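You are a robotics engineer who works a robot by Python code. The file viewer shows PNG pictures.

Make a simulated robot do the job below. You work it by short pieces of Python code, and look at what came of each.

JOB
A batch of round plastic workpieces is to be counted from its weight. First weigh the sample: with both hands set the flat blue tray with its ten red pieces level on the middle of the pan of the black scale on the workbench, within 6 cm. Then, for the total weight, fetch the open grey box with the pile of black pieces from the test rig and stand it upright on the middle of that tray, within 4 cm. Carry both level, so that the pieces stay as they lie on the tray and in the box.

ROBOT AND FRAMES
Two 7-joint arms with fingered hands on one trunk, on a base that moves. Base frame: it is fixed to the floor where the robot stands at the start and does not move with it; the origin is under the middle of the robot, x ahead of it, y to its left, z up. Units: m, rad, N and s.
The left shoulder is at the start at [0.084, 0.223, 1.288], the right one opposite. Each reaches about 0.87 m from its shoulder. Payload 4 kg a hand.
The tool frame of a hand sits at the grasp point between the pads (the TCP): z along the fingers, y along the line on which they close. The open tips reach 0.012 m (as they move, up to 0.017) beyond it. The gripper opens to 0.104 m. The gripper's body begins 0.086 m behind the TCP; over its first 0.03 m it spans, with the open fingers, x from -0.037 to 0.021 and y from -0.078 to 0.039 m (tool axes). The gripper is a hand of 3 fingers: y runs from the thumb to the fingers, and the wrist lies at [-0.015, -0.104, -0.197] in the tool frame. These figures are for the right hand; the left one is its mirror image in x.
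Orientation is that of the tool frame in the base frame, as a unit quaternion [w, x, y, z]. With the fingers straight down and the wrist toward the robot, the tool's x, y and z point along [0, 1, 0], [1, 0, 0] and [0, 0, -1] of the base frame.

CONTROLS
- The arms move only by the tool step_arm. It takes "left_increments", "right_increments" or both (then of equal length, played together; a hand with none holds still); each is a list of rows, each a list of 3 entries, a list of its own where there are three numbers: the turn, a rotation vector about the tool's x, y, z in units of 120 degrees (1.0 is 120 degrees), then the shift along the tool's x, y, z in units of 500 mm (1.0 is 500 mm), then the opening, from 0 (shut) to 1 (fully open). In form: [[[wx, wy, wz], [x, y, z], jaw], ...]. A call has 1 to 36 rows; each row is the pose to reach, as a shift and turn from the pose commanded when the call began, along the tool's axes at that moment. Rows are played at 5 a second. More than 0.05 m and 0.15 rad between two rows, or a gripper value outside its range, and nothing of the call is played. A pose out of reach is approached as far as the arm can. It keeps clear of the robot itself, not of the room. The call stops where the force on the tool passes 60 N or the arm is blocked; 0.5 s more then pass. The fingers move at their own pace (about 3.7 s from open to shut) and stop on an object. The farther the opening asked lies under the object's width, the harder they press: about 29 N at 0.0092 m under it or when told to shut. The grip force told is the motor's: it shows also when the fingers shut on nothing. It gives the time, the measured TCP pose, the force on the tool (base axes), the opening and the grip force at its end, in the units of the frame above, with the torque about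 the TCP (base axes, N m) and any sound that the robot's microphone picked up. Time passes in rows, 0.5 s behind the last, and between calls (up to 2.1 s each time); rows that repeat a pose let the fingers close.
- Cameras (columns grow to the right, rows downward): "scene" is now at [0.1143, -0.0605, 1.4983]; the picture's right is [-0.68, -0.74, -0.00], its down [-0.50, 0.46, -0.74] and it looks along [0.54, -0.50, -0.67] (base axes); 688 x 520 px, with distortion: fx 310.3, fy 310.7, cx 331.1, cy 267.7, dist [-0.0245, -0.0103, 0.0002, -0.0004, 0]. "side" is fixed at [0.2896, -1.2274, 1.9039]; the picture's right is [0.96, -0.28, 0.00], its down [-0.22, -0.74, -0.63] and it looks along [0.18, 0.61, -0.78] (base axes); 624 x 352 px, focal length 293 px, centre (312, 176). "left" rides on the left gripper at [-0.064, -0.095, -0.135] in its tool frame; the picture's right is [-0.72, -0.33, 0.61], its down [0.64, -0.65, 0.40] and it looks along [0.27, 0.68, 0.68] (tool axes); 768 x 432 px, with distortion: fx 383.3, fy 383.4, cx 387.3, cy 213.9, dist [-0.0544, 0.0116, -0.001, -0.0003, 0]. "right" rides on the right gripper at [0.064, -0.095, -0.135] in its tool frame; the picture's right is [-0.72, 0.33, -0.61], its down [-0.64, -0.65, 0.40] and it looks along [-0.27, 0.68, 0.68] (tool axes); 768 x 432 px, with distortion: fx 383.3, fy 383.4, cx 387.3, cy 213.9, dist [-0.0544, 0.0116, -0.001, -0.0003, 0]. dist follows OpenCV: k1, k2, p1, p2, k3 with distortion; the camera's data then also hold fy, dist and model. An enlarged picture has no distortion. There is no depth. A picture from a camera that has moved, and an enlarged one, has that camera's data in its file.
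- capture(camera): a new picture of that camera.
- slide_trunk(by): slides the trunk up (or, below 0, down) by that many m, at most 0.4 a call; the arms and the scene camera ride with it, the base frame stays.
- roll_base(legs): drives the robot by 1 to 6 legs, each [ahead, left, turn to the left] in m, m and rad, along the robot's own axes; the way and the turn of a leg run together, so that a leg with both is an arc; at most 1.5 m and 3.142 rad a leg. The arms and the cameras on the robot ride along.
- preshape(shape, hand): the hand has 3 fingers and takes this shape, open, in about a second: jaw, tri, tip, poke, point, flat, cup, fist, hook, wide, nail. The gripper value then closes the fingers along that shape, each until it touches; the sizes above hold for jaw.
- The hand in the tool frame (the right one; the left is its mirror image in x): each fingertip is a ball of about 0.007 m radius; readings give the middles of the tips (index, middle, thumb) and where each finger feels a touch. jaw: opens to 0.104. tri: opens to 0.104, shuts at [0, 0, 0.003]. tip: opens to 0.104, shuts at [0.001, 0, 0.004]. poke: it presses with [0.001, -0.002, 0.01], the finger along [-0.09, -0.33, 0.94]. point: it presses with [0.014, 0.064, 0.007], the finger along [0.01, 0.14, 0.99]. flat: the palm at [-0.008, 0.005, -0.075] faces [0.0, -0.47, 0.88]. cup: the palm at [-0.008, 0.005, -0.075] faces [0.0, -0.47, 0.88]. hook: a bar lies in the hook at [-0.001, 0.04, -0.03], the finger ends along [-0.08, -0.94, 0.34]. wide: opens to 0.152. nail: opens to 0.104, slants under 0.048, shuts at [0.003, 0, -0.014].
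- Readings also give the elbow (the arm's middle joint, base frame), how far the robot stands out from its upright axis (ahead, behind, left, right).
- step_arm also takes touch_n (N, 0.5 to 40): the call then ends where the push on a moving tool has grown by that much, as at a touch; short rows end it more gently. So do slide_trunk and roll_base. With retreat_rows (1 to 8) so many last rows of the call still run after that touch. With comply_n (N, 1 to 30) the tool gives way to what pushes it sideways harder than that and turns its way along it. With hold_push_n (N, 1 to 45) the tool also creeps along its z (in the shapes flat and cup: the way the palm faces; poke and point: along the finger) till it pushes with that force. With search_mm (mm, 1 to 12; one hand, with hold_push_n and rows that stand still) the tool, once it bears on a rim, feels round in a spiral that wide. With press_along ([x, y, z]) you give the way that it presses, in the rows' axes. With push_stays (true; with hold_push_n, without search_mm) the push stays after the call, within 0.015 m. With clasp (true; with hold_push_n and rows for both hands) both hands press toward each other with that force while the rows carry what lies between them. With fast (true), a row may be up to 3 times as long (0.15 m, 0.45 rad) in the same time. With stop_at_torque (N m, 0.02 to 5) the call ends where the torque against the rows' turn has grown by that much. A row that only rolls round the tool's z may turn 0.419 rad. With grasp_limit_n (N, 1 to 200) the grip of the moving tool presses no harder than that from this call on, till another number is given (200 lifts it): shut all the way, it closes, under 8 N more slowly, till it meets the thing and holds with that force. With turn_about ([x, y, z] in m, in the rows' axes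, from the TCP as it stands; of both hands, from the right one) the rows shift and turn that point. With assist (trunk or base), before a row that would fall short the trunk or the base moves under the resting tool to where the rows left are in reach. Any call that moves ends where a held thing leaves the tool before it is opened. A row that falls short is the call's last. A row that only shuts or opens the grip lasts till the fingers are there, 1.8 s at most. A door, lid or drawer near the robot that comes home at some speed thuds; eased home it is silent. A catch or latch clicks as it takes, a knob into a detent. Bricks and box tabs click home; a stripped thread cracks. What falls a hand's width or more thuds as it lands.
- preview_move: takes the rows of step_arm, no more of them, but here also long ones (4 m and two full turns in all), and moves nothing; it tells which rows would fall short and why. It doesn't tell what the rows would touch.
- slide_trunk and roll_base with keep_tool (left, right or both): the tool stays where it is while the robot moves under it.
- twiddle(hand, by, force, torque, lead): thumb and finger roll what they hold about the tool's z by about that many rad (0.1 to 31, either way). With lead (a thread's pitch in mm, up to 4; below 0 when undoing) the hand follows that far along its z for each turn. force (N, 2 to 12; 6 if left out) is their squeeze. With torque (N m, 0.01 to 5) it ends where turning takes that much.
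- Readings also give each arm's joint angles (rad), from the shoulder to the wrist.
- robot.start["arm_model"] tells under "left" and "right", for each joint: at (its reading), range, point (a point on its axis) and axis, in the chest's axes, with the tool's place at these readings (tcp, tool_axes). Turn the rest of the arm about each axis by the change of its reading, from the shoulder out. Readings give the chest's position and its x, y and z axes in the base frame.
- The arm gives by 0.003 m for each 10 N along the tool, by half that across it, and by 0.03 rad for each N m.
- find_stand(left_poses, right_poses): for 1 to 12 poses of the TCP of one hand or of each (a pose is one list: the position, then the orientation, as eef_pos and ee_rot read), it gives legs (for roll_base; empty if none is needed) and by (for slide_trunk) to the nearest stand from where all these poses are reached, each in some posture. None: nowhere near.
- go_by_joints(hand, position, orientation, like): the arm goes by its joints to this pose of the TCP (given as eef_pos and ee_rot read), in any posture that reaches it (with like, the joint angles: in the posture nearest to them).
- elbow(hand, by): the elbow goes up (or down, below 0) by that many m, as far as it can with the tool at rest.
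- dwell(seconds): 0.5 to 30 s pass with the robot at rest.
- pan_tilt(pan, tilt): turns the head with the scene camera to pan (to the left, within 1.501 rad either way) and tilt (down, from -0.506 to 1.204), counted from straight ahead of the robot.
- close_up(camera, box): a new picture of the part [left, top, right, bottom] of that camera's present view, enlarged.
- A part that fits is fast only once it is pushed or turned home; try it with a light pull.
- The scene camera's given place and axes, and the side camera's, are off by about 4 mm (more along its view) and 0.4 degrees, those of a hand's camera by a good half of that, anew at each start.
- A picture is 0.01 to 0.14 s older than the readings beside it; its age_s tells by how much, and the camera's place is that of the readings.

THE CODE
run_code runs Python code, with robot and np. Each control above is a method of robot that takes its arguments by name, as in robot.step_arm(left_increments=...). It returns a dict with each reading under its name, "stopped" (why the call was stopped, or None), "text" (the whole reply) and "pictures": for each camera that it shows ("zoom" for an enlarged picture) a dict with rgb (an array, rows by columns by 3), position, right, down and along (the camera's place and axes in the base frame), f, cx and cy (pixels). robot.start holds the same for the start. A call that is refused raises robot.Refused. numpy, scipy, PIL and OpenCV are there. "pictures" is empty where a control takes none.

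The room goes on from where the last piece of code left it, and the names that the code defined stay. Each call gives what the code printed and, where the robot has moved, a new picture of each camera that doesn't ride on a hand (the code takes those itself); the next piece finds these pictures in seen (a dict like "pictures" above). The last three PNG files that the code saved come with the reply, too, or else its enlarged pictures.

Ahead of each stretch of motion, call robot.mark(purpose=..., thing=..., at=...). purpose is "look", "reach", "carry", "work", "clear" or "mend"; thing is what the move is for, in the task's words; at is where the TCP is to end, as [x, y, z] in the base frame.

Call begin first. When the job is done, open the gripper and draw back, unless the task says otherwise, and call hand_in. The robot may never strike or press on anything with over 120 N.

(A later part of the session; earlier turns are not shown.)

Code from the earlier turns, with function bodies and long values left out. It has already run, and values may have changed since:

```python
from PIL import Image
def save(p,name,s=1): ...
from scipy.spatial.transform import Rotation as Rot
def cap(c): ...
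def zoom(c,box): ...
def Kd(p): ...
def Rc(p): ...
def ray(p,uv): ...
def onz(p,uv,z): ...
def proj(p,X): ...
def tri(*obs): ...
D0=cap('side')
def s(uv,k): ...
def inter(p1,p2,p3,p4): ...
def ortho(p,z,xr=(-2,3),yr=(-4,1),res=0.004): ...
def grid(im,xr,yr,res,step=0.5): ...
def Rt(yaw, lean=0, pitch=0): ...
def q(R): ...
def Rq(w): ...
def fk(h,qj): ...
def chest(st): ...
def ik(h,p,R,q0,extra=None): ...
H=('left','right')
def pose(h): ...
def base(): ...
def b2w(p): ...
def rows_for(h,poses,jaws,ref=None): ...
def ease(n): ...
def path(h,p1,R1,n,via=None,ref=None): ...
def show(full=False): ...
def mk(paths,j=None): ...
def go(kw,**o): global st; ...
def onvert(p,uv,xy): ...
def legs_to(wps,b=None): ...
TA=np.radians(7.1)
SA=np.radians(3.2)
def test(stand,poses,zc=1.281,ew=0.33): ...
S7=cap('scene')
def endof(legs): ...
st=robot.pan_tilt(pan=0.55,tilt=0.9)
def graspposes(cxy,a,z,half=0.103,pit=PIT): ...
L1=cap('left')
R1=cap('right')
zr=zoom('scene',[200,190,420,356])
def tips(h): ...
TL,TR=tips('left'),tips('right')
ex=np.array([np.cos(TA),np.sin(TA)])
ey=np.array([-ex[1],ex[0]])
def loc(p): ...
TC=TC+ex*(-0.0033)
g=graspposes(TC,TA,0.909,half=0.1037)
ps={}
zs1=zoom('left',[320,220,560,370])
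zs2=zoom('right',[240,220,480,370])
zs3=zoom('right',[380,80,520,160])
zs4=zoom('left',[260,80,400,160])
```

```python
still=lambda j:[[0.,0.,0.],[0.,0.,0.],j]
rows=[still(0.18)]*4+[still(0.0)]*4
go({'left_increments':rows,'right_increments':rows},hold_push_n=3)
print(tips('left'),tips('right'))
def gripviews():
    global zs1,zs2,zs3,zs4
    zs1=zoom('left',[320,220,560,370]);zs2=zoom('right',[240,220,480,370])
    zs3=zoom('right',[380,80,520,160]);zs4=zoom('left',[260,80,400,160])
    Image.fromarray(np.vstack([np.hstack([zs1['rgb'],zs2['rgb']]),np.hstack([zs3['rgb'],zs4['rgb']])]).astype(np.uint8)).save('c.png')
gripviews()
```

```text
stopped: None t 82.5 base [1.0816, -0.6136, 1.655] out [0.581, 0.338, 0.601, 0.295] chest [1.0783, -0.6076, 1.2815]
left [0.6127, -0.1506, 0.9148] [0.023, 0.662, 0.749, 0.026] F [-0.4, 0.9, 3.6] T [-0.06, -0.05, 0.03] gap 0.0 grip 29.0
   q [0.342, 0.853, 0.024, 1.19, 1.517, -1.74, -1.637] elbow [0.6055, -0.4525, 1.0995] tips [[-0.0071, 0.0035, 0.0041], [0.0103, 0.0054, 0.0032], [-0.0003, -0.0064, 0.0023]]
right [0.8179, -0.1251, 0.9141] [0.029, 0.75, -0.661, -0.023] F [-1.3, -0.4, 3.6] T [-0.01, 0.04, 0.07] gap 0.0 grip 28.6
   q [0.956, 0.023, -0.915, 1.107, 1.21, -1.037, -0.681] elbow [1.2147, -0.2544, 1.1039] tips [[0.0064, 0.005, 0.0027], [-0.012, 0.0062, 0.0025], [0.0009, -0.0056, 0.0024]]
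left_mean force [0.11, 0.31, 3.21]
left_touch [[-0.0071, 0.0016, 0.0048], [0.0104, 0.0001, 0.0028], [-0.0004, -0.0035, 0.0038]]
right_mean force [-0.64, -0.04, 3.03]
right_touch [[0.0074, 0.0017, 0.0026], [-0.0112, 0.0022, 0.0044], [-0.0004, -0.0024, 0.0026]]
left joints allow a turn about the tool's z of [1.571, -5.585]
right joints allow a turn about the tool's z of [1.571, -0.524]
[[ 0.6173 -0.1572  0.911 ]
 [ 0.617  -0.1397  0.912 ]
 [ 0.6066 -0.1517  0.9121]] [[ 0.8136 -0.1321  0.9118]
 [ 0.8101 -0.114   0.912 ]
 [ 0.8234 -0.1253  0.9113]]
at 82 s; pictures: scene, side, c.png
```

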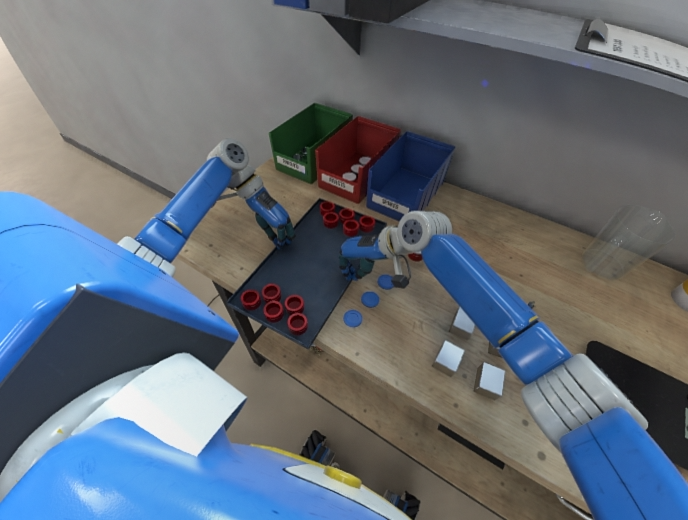

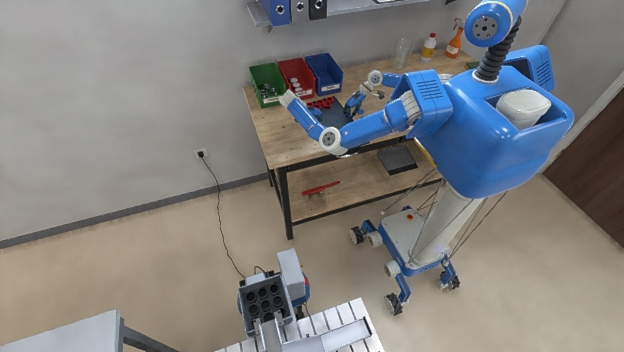

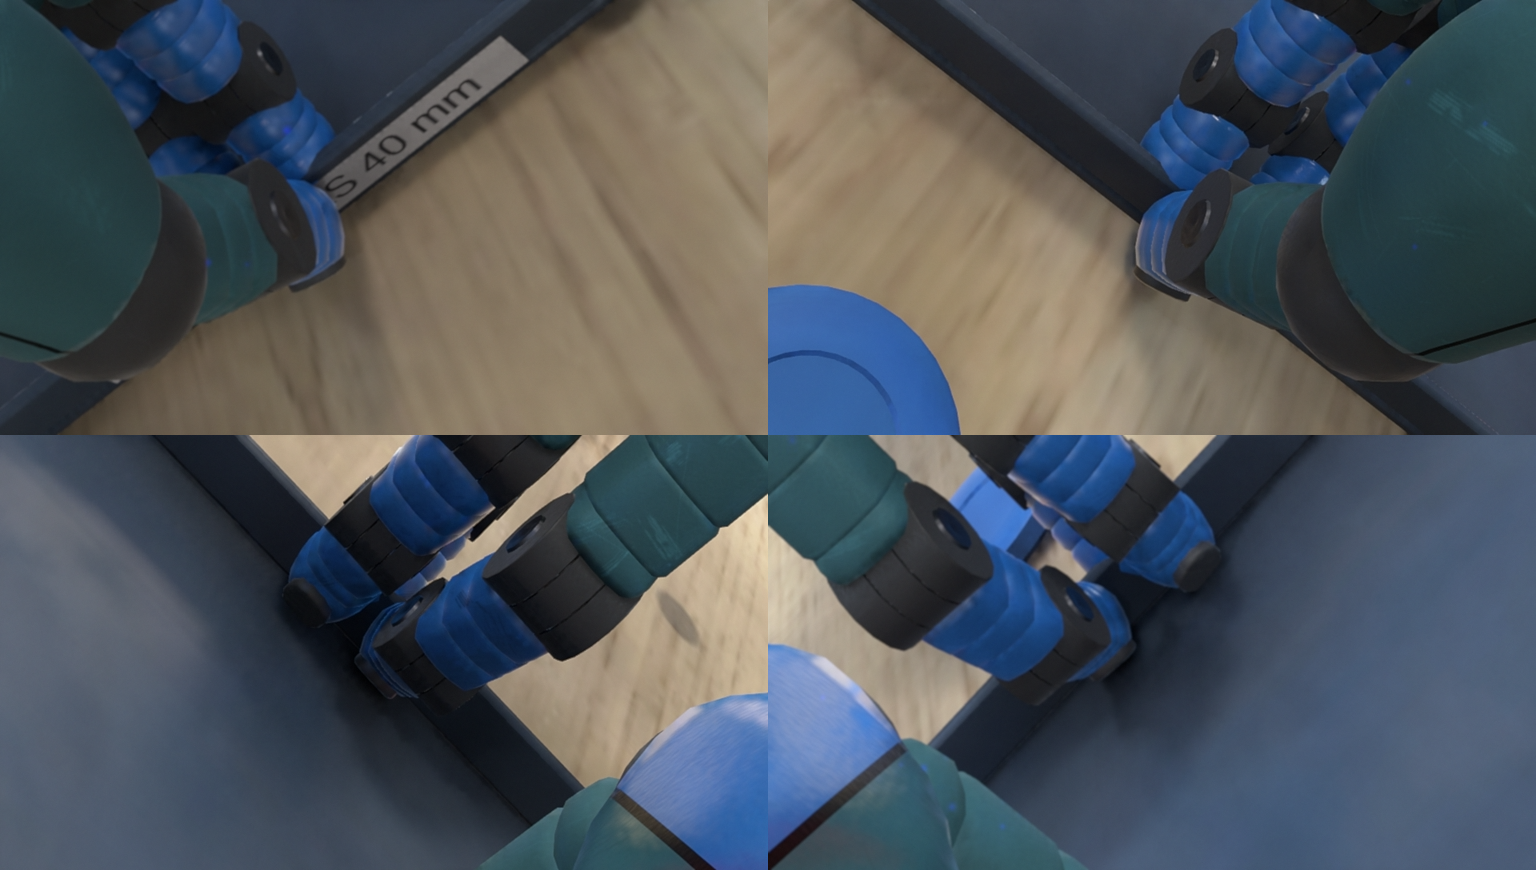

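```python
robot.mark(purpose="carry",thing="flat blue tray with ten red pieces, to the pan of the scale",at=[1.48,-0.05,0.93])
Lg=cap('left');Rg=cap('right');G0={h:pose(h) for h in H}
def shift(ds): return {h:[(pose(h)[0]+np.array(d),pose(h)[1]) for d in ds] for h in H}
go(mk(shift([[0,0,z] for z in [0.001,0.003,0.006,0.010,0.013,0.015]])))
print(tips('left'),tips('right'))
gripviews()
zr2=zoom('scene',[200,190,420,356]);save(zr2,'a.png',2)
```

```text
stopped: None t 84.1 base [1.0816, -0.6135, 1.655] out [0.581, 0.338, 0.6, 0.295] chest [1.0775, -0.607, 1.2829]
left [0.6125, -0.1494, 0.9265] [0.023, 0.662, 0.749, 0.026] F [1.2, -0.3, -1.6] T [-0.04, -0.05, 0.01] gap 0.0 grip 28.9
   q [0.342, 0.866, 0.037, 1.222, 1.529, -1.758, -1.607] elbow [0.6046, -0.4536, 1.1022] tips [[-0.0067, 0.0049, 0.004], [0.0103, 0.0054, 0.0032], [-0.0012, -0.0072, 0.0019]]
right [0.818, -0.1232, 0.925] [0.028, 0.75, -0.661, -0.025] F [-1.1, 0.3, -2.3] T [-0.03, 0.02, 0.02] gap 0.0 grip 28.1
   q [0.965, 0.038, -0.908, 1.147, 1.203, -1.054, -0.654] elbow [1.2179, -0.2517, 1.1109] tips [[0.0064, 0.005, 0.0027], [-0.012, 0.0062, 0.0025], [0.0009, -0.0056, 0.0024]]
left_touch [[-0.0073, 0.0007, 0.0042], [0.0097, 0.0011, 0.003], [-0.001, -0.0018, 0.0034]]
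right_touch [[0.0071, 0.0013, 0.0021], [-0.0112, 0.002, 0.0051], [-0.0006, -0.0021, 0.0029]]
left joints allow a turn about the tool's z of [1.571, -5.585]
right joints allow a turn about the tool's z of [1.571, -0.698]
[[ 0.6184 -0.1554  0.9228]
 [ 0.6168 -0.1385  0.9237]
 [ 0.6056 -0.1515  0.9241]] [[ 0.8137 -0.1302  0.9227]
 [ 0.8102 -0.1121  0.923 ]
 [ 0.8235 -0.1234  0.9222]]
at 84 s; pictures: scene, side, c.png, a.png
```

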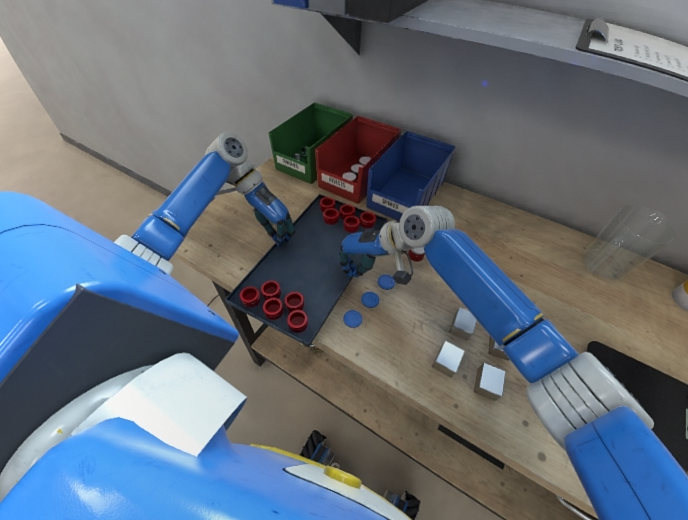

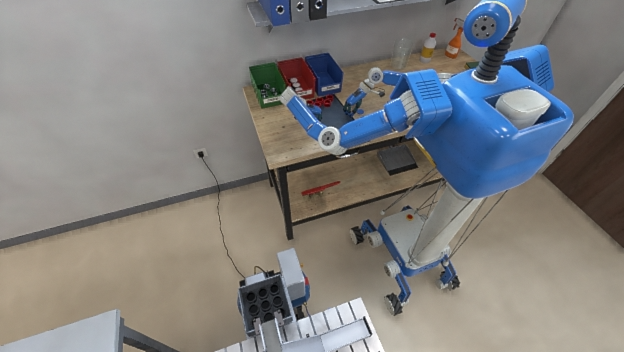

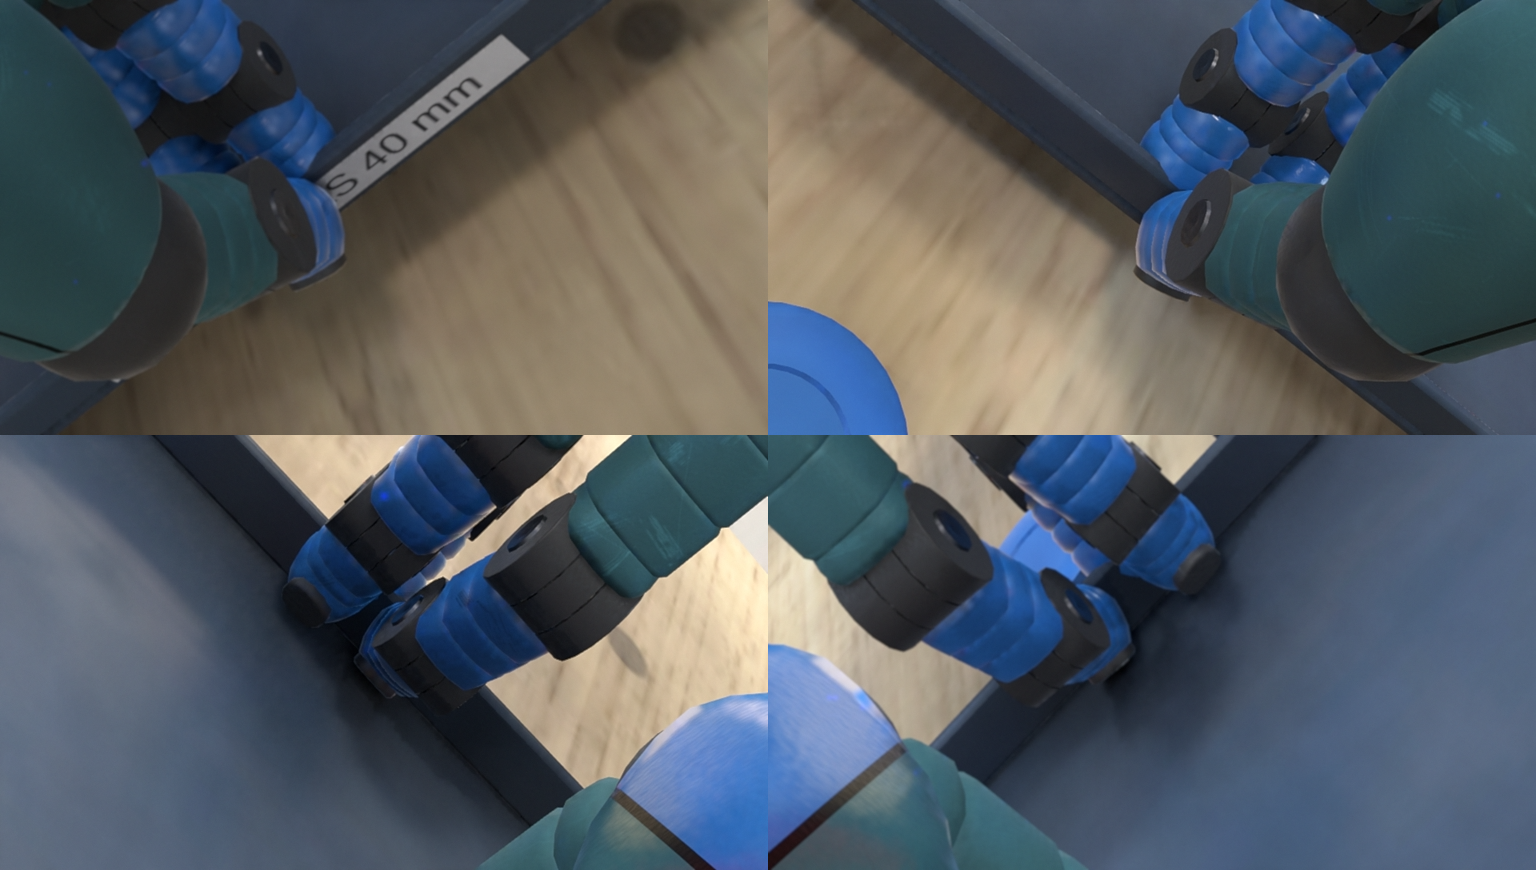

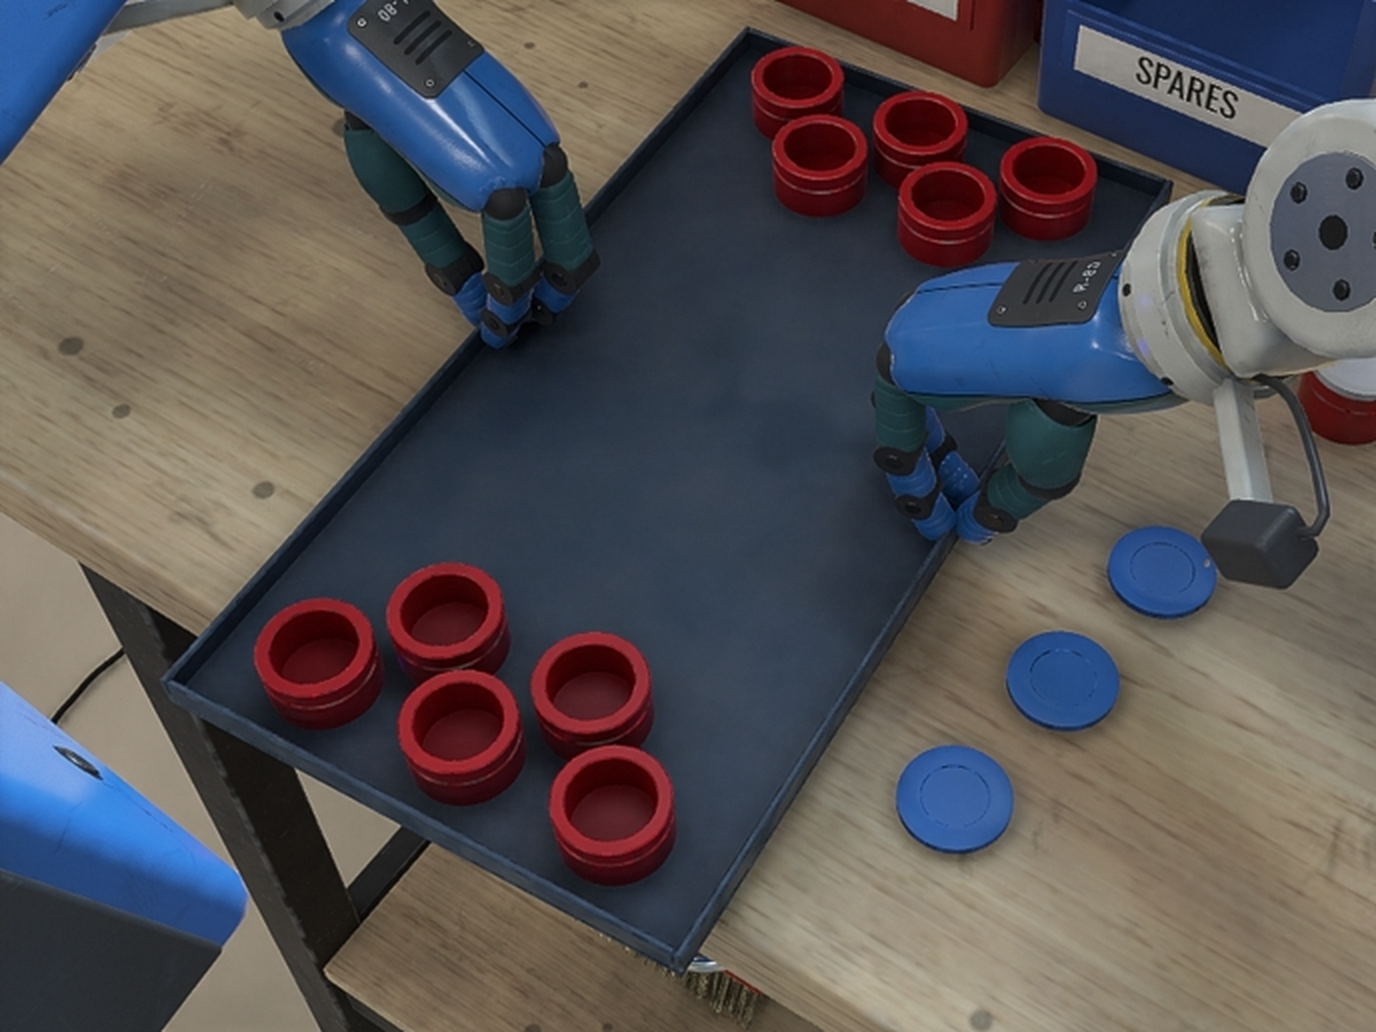

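```python
zt=zoom('scene',[540,185,688,297]);save(zt,'a.png',1.5)
xr=(0.5,1.9);yr=(-0.4,0.4)
im=np.vstack([grid(ortho(p_,0.9,xr,yr,0.001),xr,yr,0.001,0.1) for p_ in (D0,S7)]);Image.fromarray(im).save('b.png')
zu=zoom('scene',[540,320,688,432]);save(zu,'c.png',1.5)
```

```text
at 84 s; pictures: a.png, b.png, c.png
```

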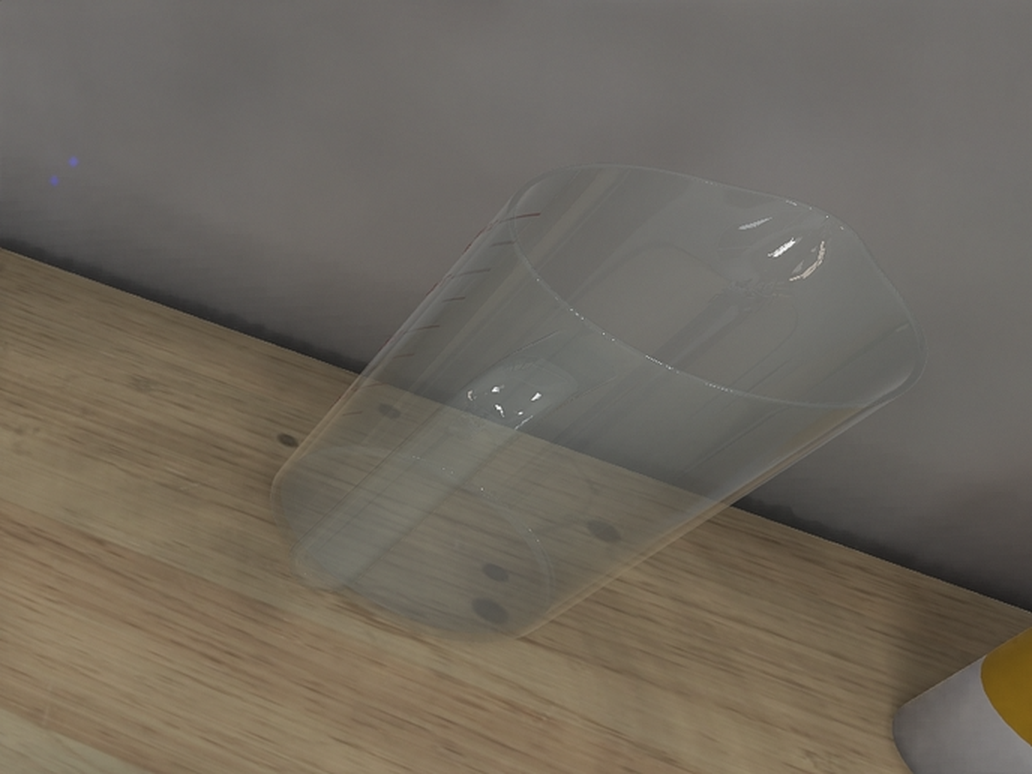

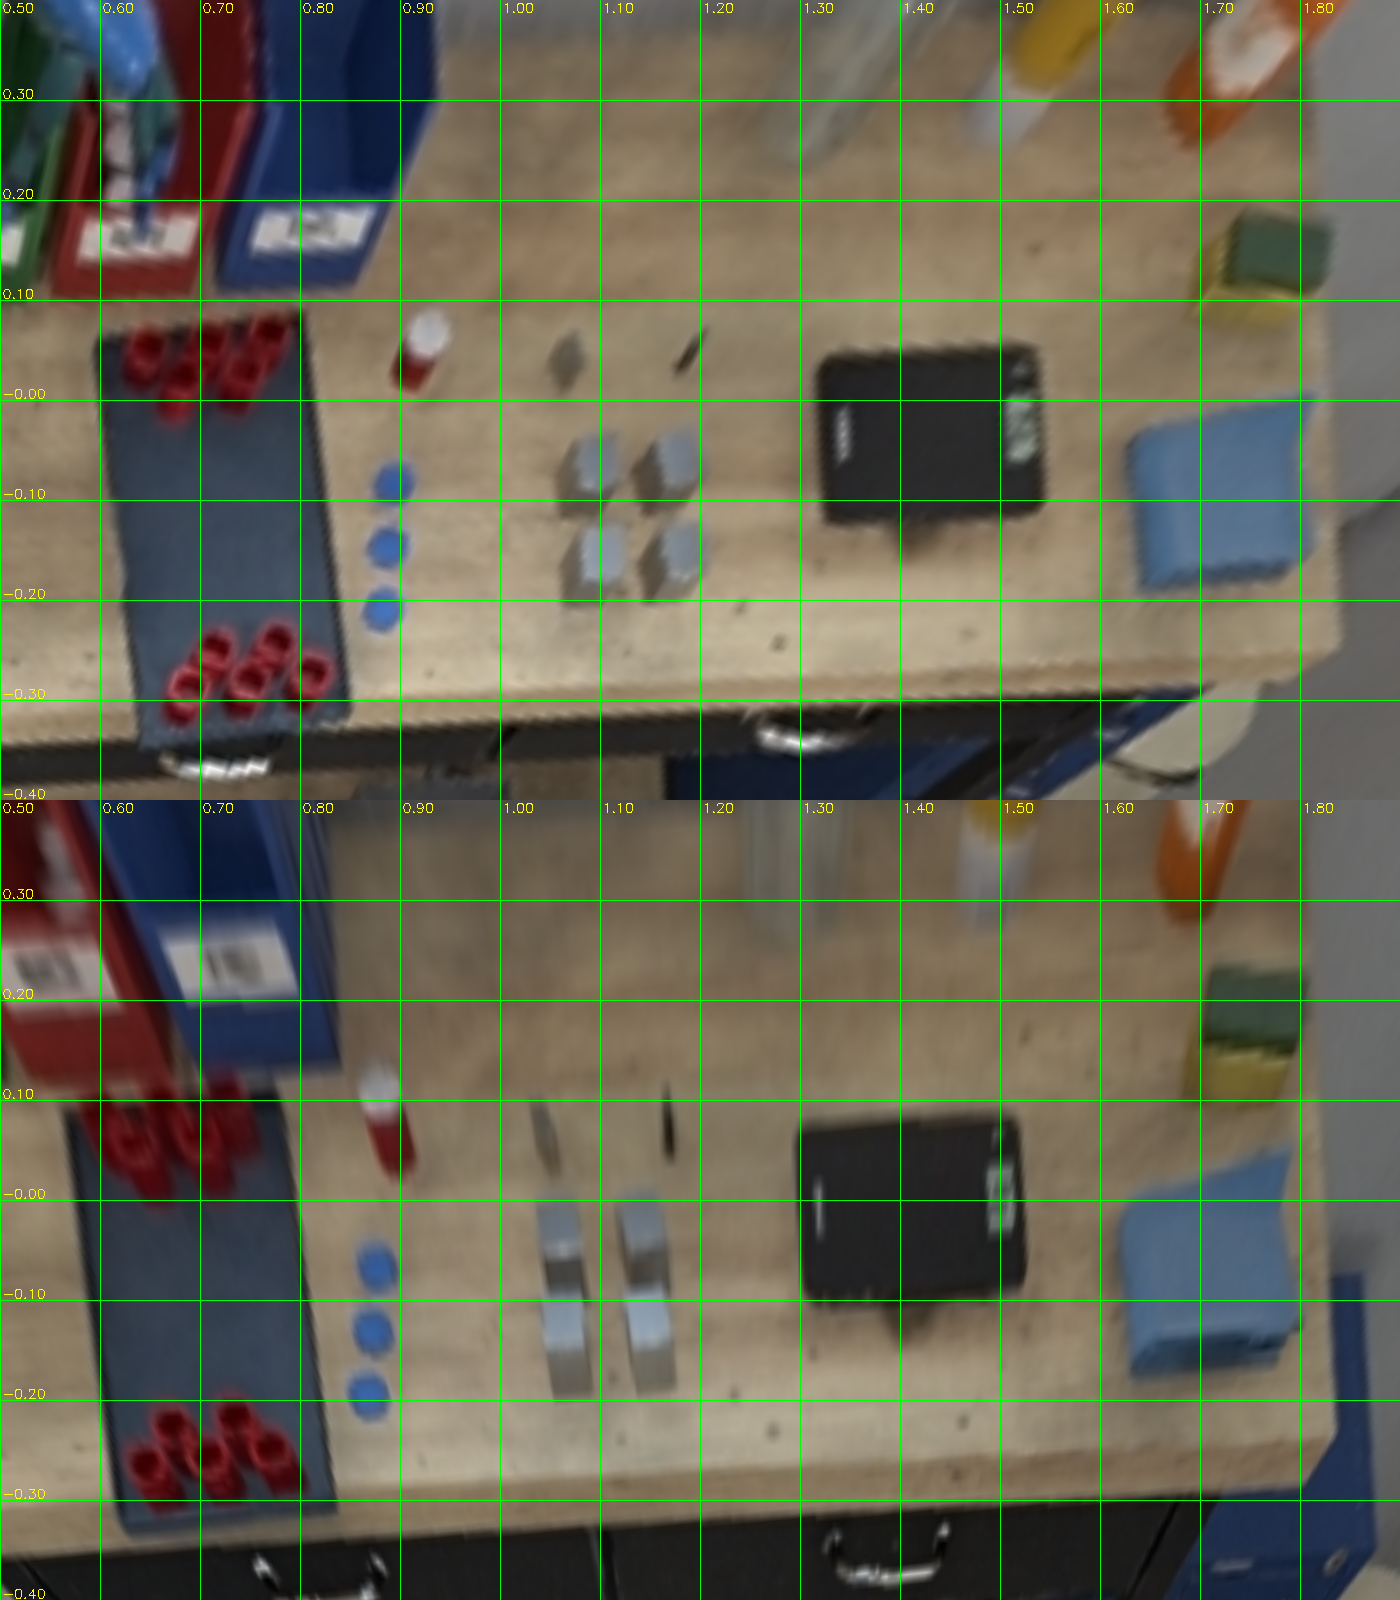

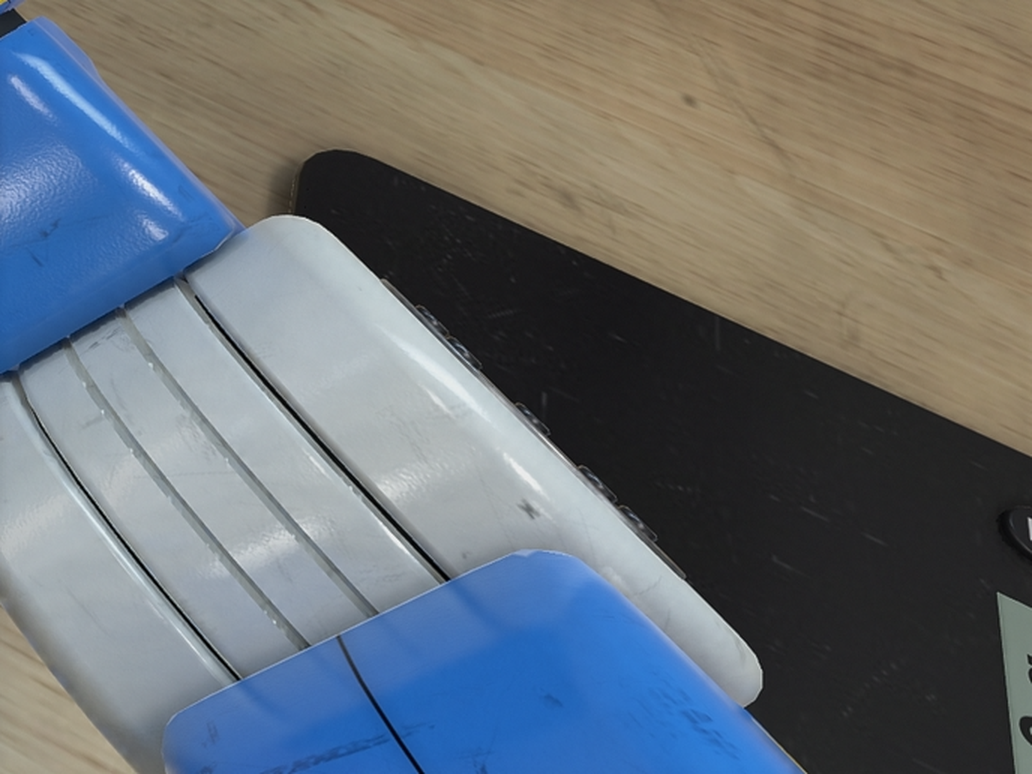

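```python
print('T edge',onz(zu,s((998,522),1.5),0.917),'disp',onz(zu,s((998,592),1.5),0.917),'far edge',onz(zu,s((380,160),1.5),0.917),onz(zu,s((1030,456),1.5),0.917),'left edge',onz(zu,s((297,200),1.5),0.917))
def rigid(cs,angs):
    c0=(pose('left')[0]+pose('right')[0])/2;out={h:[] for h in H}
    for c_,a in zip(cs,angs):
        Rz=Rot.from_euler('z',a)
        for h in H:
            p,R=pose(h);out[h].append((np.array(c_)+Rz.apply(p-c0),Rz*R))
    return out
def sm(t): t=np.clip(t,0,1);return t*t*(3-2*t)
c0=(pose('left')[0]+pose('right')[0])/2
SC=np.array([1.372,-0.052]);n=36;cs=[];an=[]
for i in range(1,n+1):
    u=sm((i-3)/31);z=c0[2]+(0.985-c0[2])*sm(i/7)-(0.985-0.955)*sm((i-29)/7)
    cs.append([c0[0]+(SC[0]-c0[0])*u,c0[1]+(SC[1]-c0[1])*sm((i-11)/23),z]);an.append((SA-TA)*u)
kw=mk(rigid(cs,an));r=robot.preview_move(**kw);print(r['text'])
if r['text'].startswith('every'):
    go(kw)
    gripviews()
    L2=cap('left');R2b=cap('right');Image.fromarray(np.hstack([L2['rgb'],R2b['rgb']]).astype(np.uint8)).save('a.png')
```

```text
T edge [1.479  0.0117 0.917 ] disp [ 1.4785 -0.0125  0.917 ] far edge [1.3136 0.0328 0.917 ] [1.4873 0.0413 0.917 ] left edge [1.2934 0.0003 0.917 ]
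every row is in reach
left fingertips at the last pose, as now bent (base frame): [[1.275, -0.065, 0.951], [1.274, -0.048, 0.952], [1.262, -0.06, 0.953]]
right fingertips at the last pose, as now bent (base frame): [[1.47, -0.054, 0.954], [1.468, -0.035, 0.954], [1.481, -0.046, 0.954]]
stopped: None t 92.6 base [1.0816, -0.6136, 1.655] out [0.607, 0.336, 0.305, 0.615] chest [1.0849, -0.6071, 1.2815]
left [1.2698, -0.057, 0.9554] [0.021, 0.687, 0.726, 0.023] F [0.0, -0.4, 1.0] T [-0.03, 0.0, 0.0] gap 0.0 grip 3.1
   q [1.086, -0.01, -0.878, 1.0, 1.267, -1.072, -0.688] elbow [0.9082, -0.2652, 1.1397] tips [[-0.0068, 0.0017, 0.0036], [0.0106, 0.0028, 0.0031], [0.0016, -0.0059, 0.001]]
right [1.4768, -0.0466, 0.9553] [0.029, 0.727, -0.685, -0.026] F [-0.2, -0.8, 0.6] T [0.02, 0.08, 0.03] gap 0.0017 grip 29.2
   q [0.525, 1.063, -0.323, 1.068, 1.827, -1.639, -1.665] elbow [1.5445, -0.346, 1.1683] tips [[0.009, 0.001, 0.0039], [-0.0109, 0.0019, 0.0041], [-0.004, -0.0077, -0.001]]
left joints allow a turn about the tool's z of [0.524, -1.745]
right joints allow a turn about the tool's z of [4.363, -1.396]
at 93 s; pictures: scene, side, c.png, a.png
```

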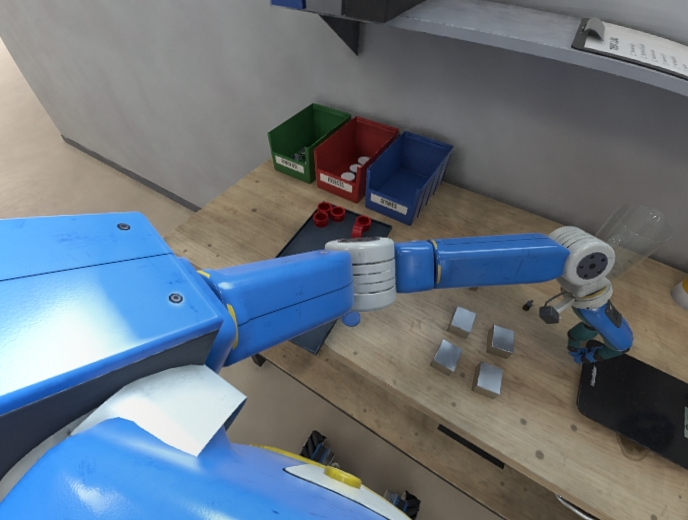

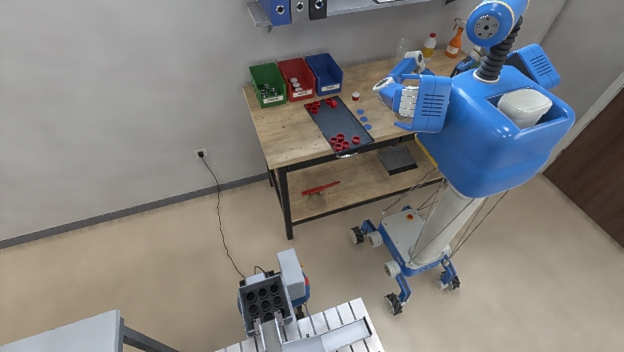

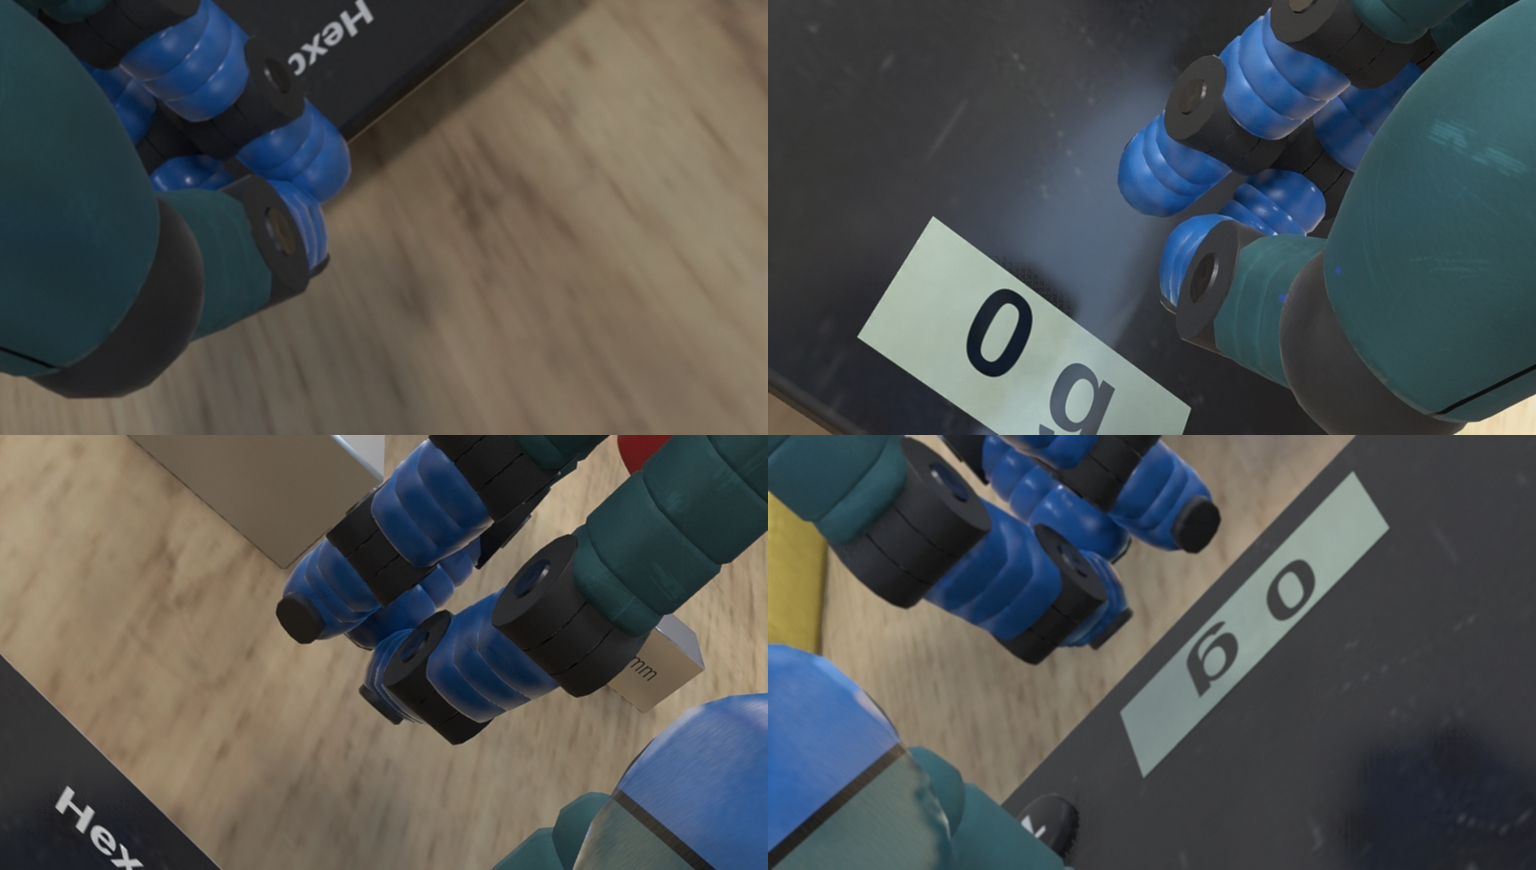

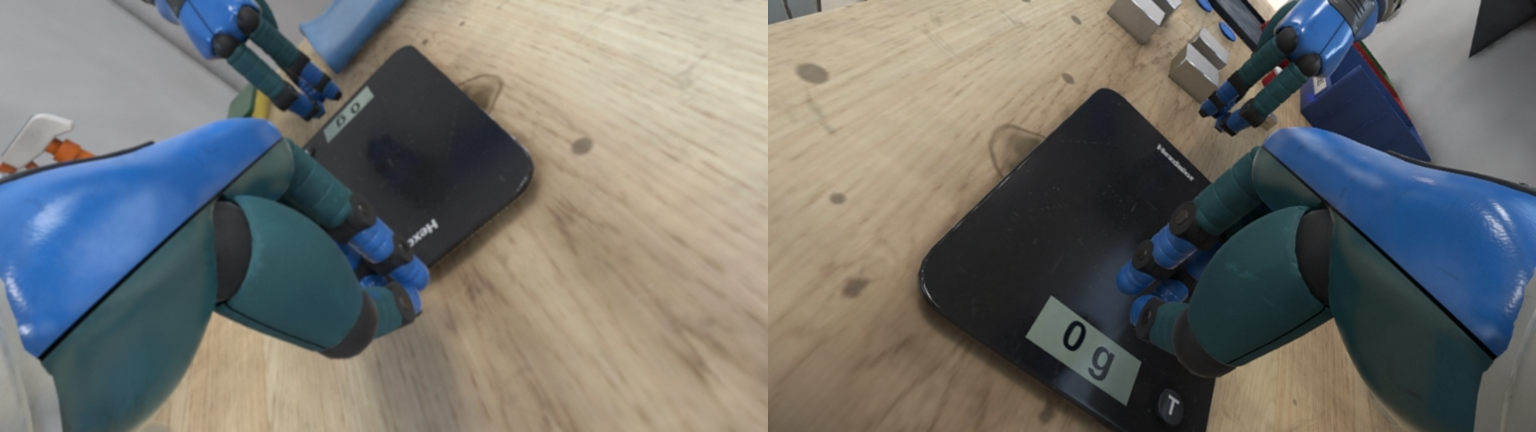

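```python
print(st['text'])
zv=zoom('side',[280,88,404,163]);save(zv,'a.png',2.4)
zw=zoom('scene',[275,185,395,275]);save(zw,'b.png',2)
zx=zoom('scene',[280,290,400,380]);save(zx,'c.png',1.5)
```

```text
time: 92.6
left_eef_pos: [1.2698, -0.057, 0.9554]
left_ee_rot: [0.021, 0.687, 0.726, 0.023]
left_ft_force: [0.0, -0.4, 1.0]
left_torque: [-0.03, 0.0, 0.0]
left_finger_gap: 0.0
left_gripper_force: 3.1
left_shape: jaw
left_fingertips: [[-0.0068, 0.0017, 0.0036], [0.0106, 0.0028, 0.0031], [0.0016, -0.0059, 0.001]]
left_joint angles: [1.086, -0.01, -0.878, 1.0, 1.267, -1.072, -0.688]
left_elbow: [0.9082, -0.2652, 1.1397]
right_eef_pos: [1.4768, -0.0466, 0.9553]
right_ee_rot: [0.029, 0.727, -0.685, -0.026]
right_ft_force: [-0.2, -0.8, 0.6]
right_torque: [0.02, 0.08, 0.03]
right_finger_gap: 0.0017
right_gripper_force: 29.2
right_shape: jaw
right_fingertips: [[0.009, 0.001, 0.0039], [-0.0109, 0.0019, 0.0041], [-0.004, -0.0077, -0.001]]
right_joint angles: [0.525, 1.063, -0.323, 1.068, 1.827, -1.639, -1.665]
right_elbow: [1.5445, -0.346, 1.1683]
left joints allow a turn about the tool's z of: [0.524, -1.745]
right joints allow a turn about the tool's z of: [4.363, -1.396]
trunk travel left (down, up): [-0.698, 0.242]
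robot x, y, heading: [1.0816, -0.6136, 1.655]
stands out: [0.607, 0.336, 0.305, 0.615]
chest position: [1.0849, -0.6071, 1.2815]
chest axes: [[-0.0845, 0.9964, -0.0027], [-0.9964, -0.0845, 0.0023], [0.0021, 0.0029, 1.0]]
head pan, tilt: [0.548, 0.901]
at 93 s; pictures: a.png, b.png, c.png
```

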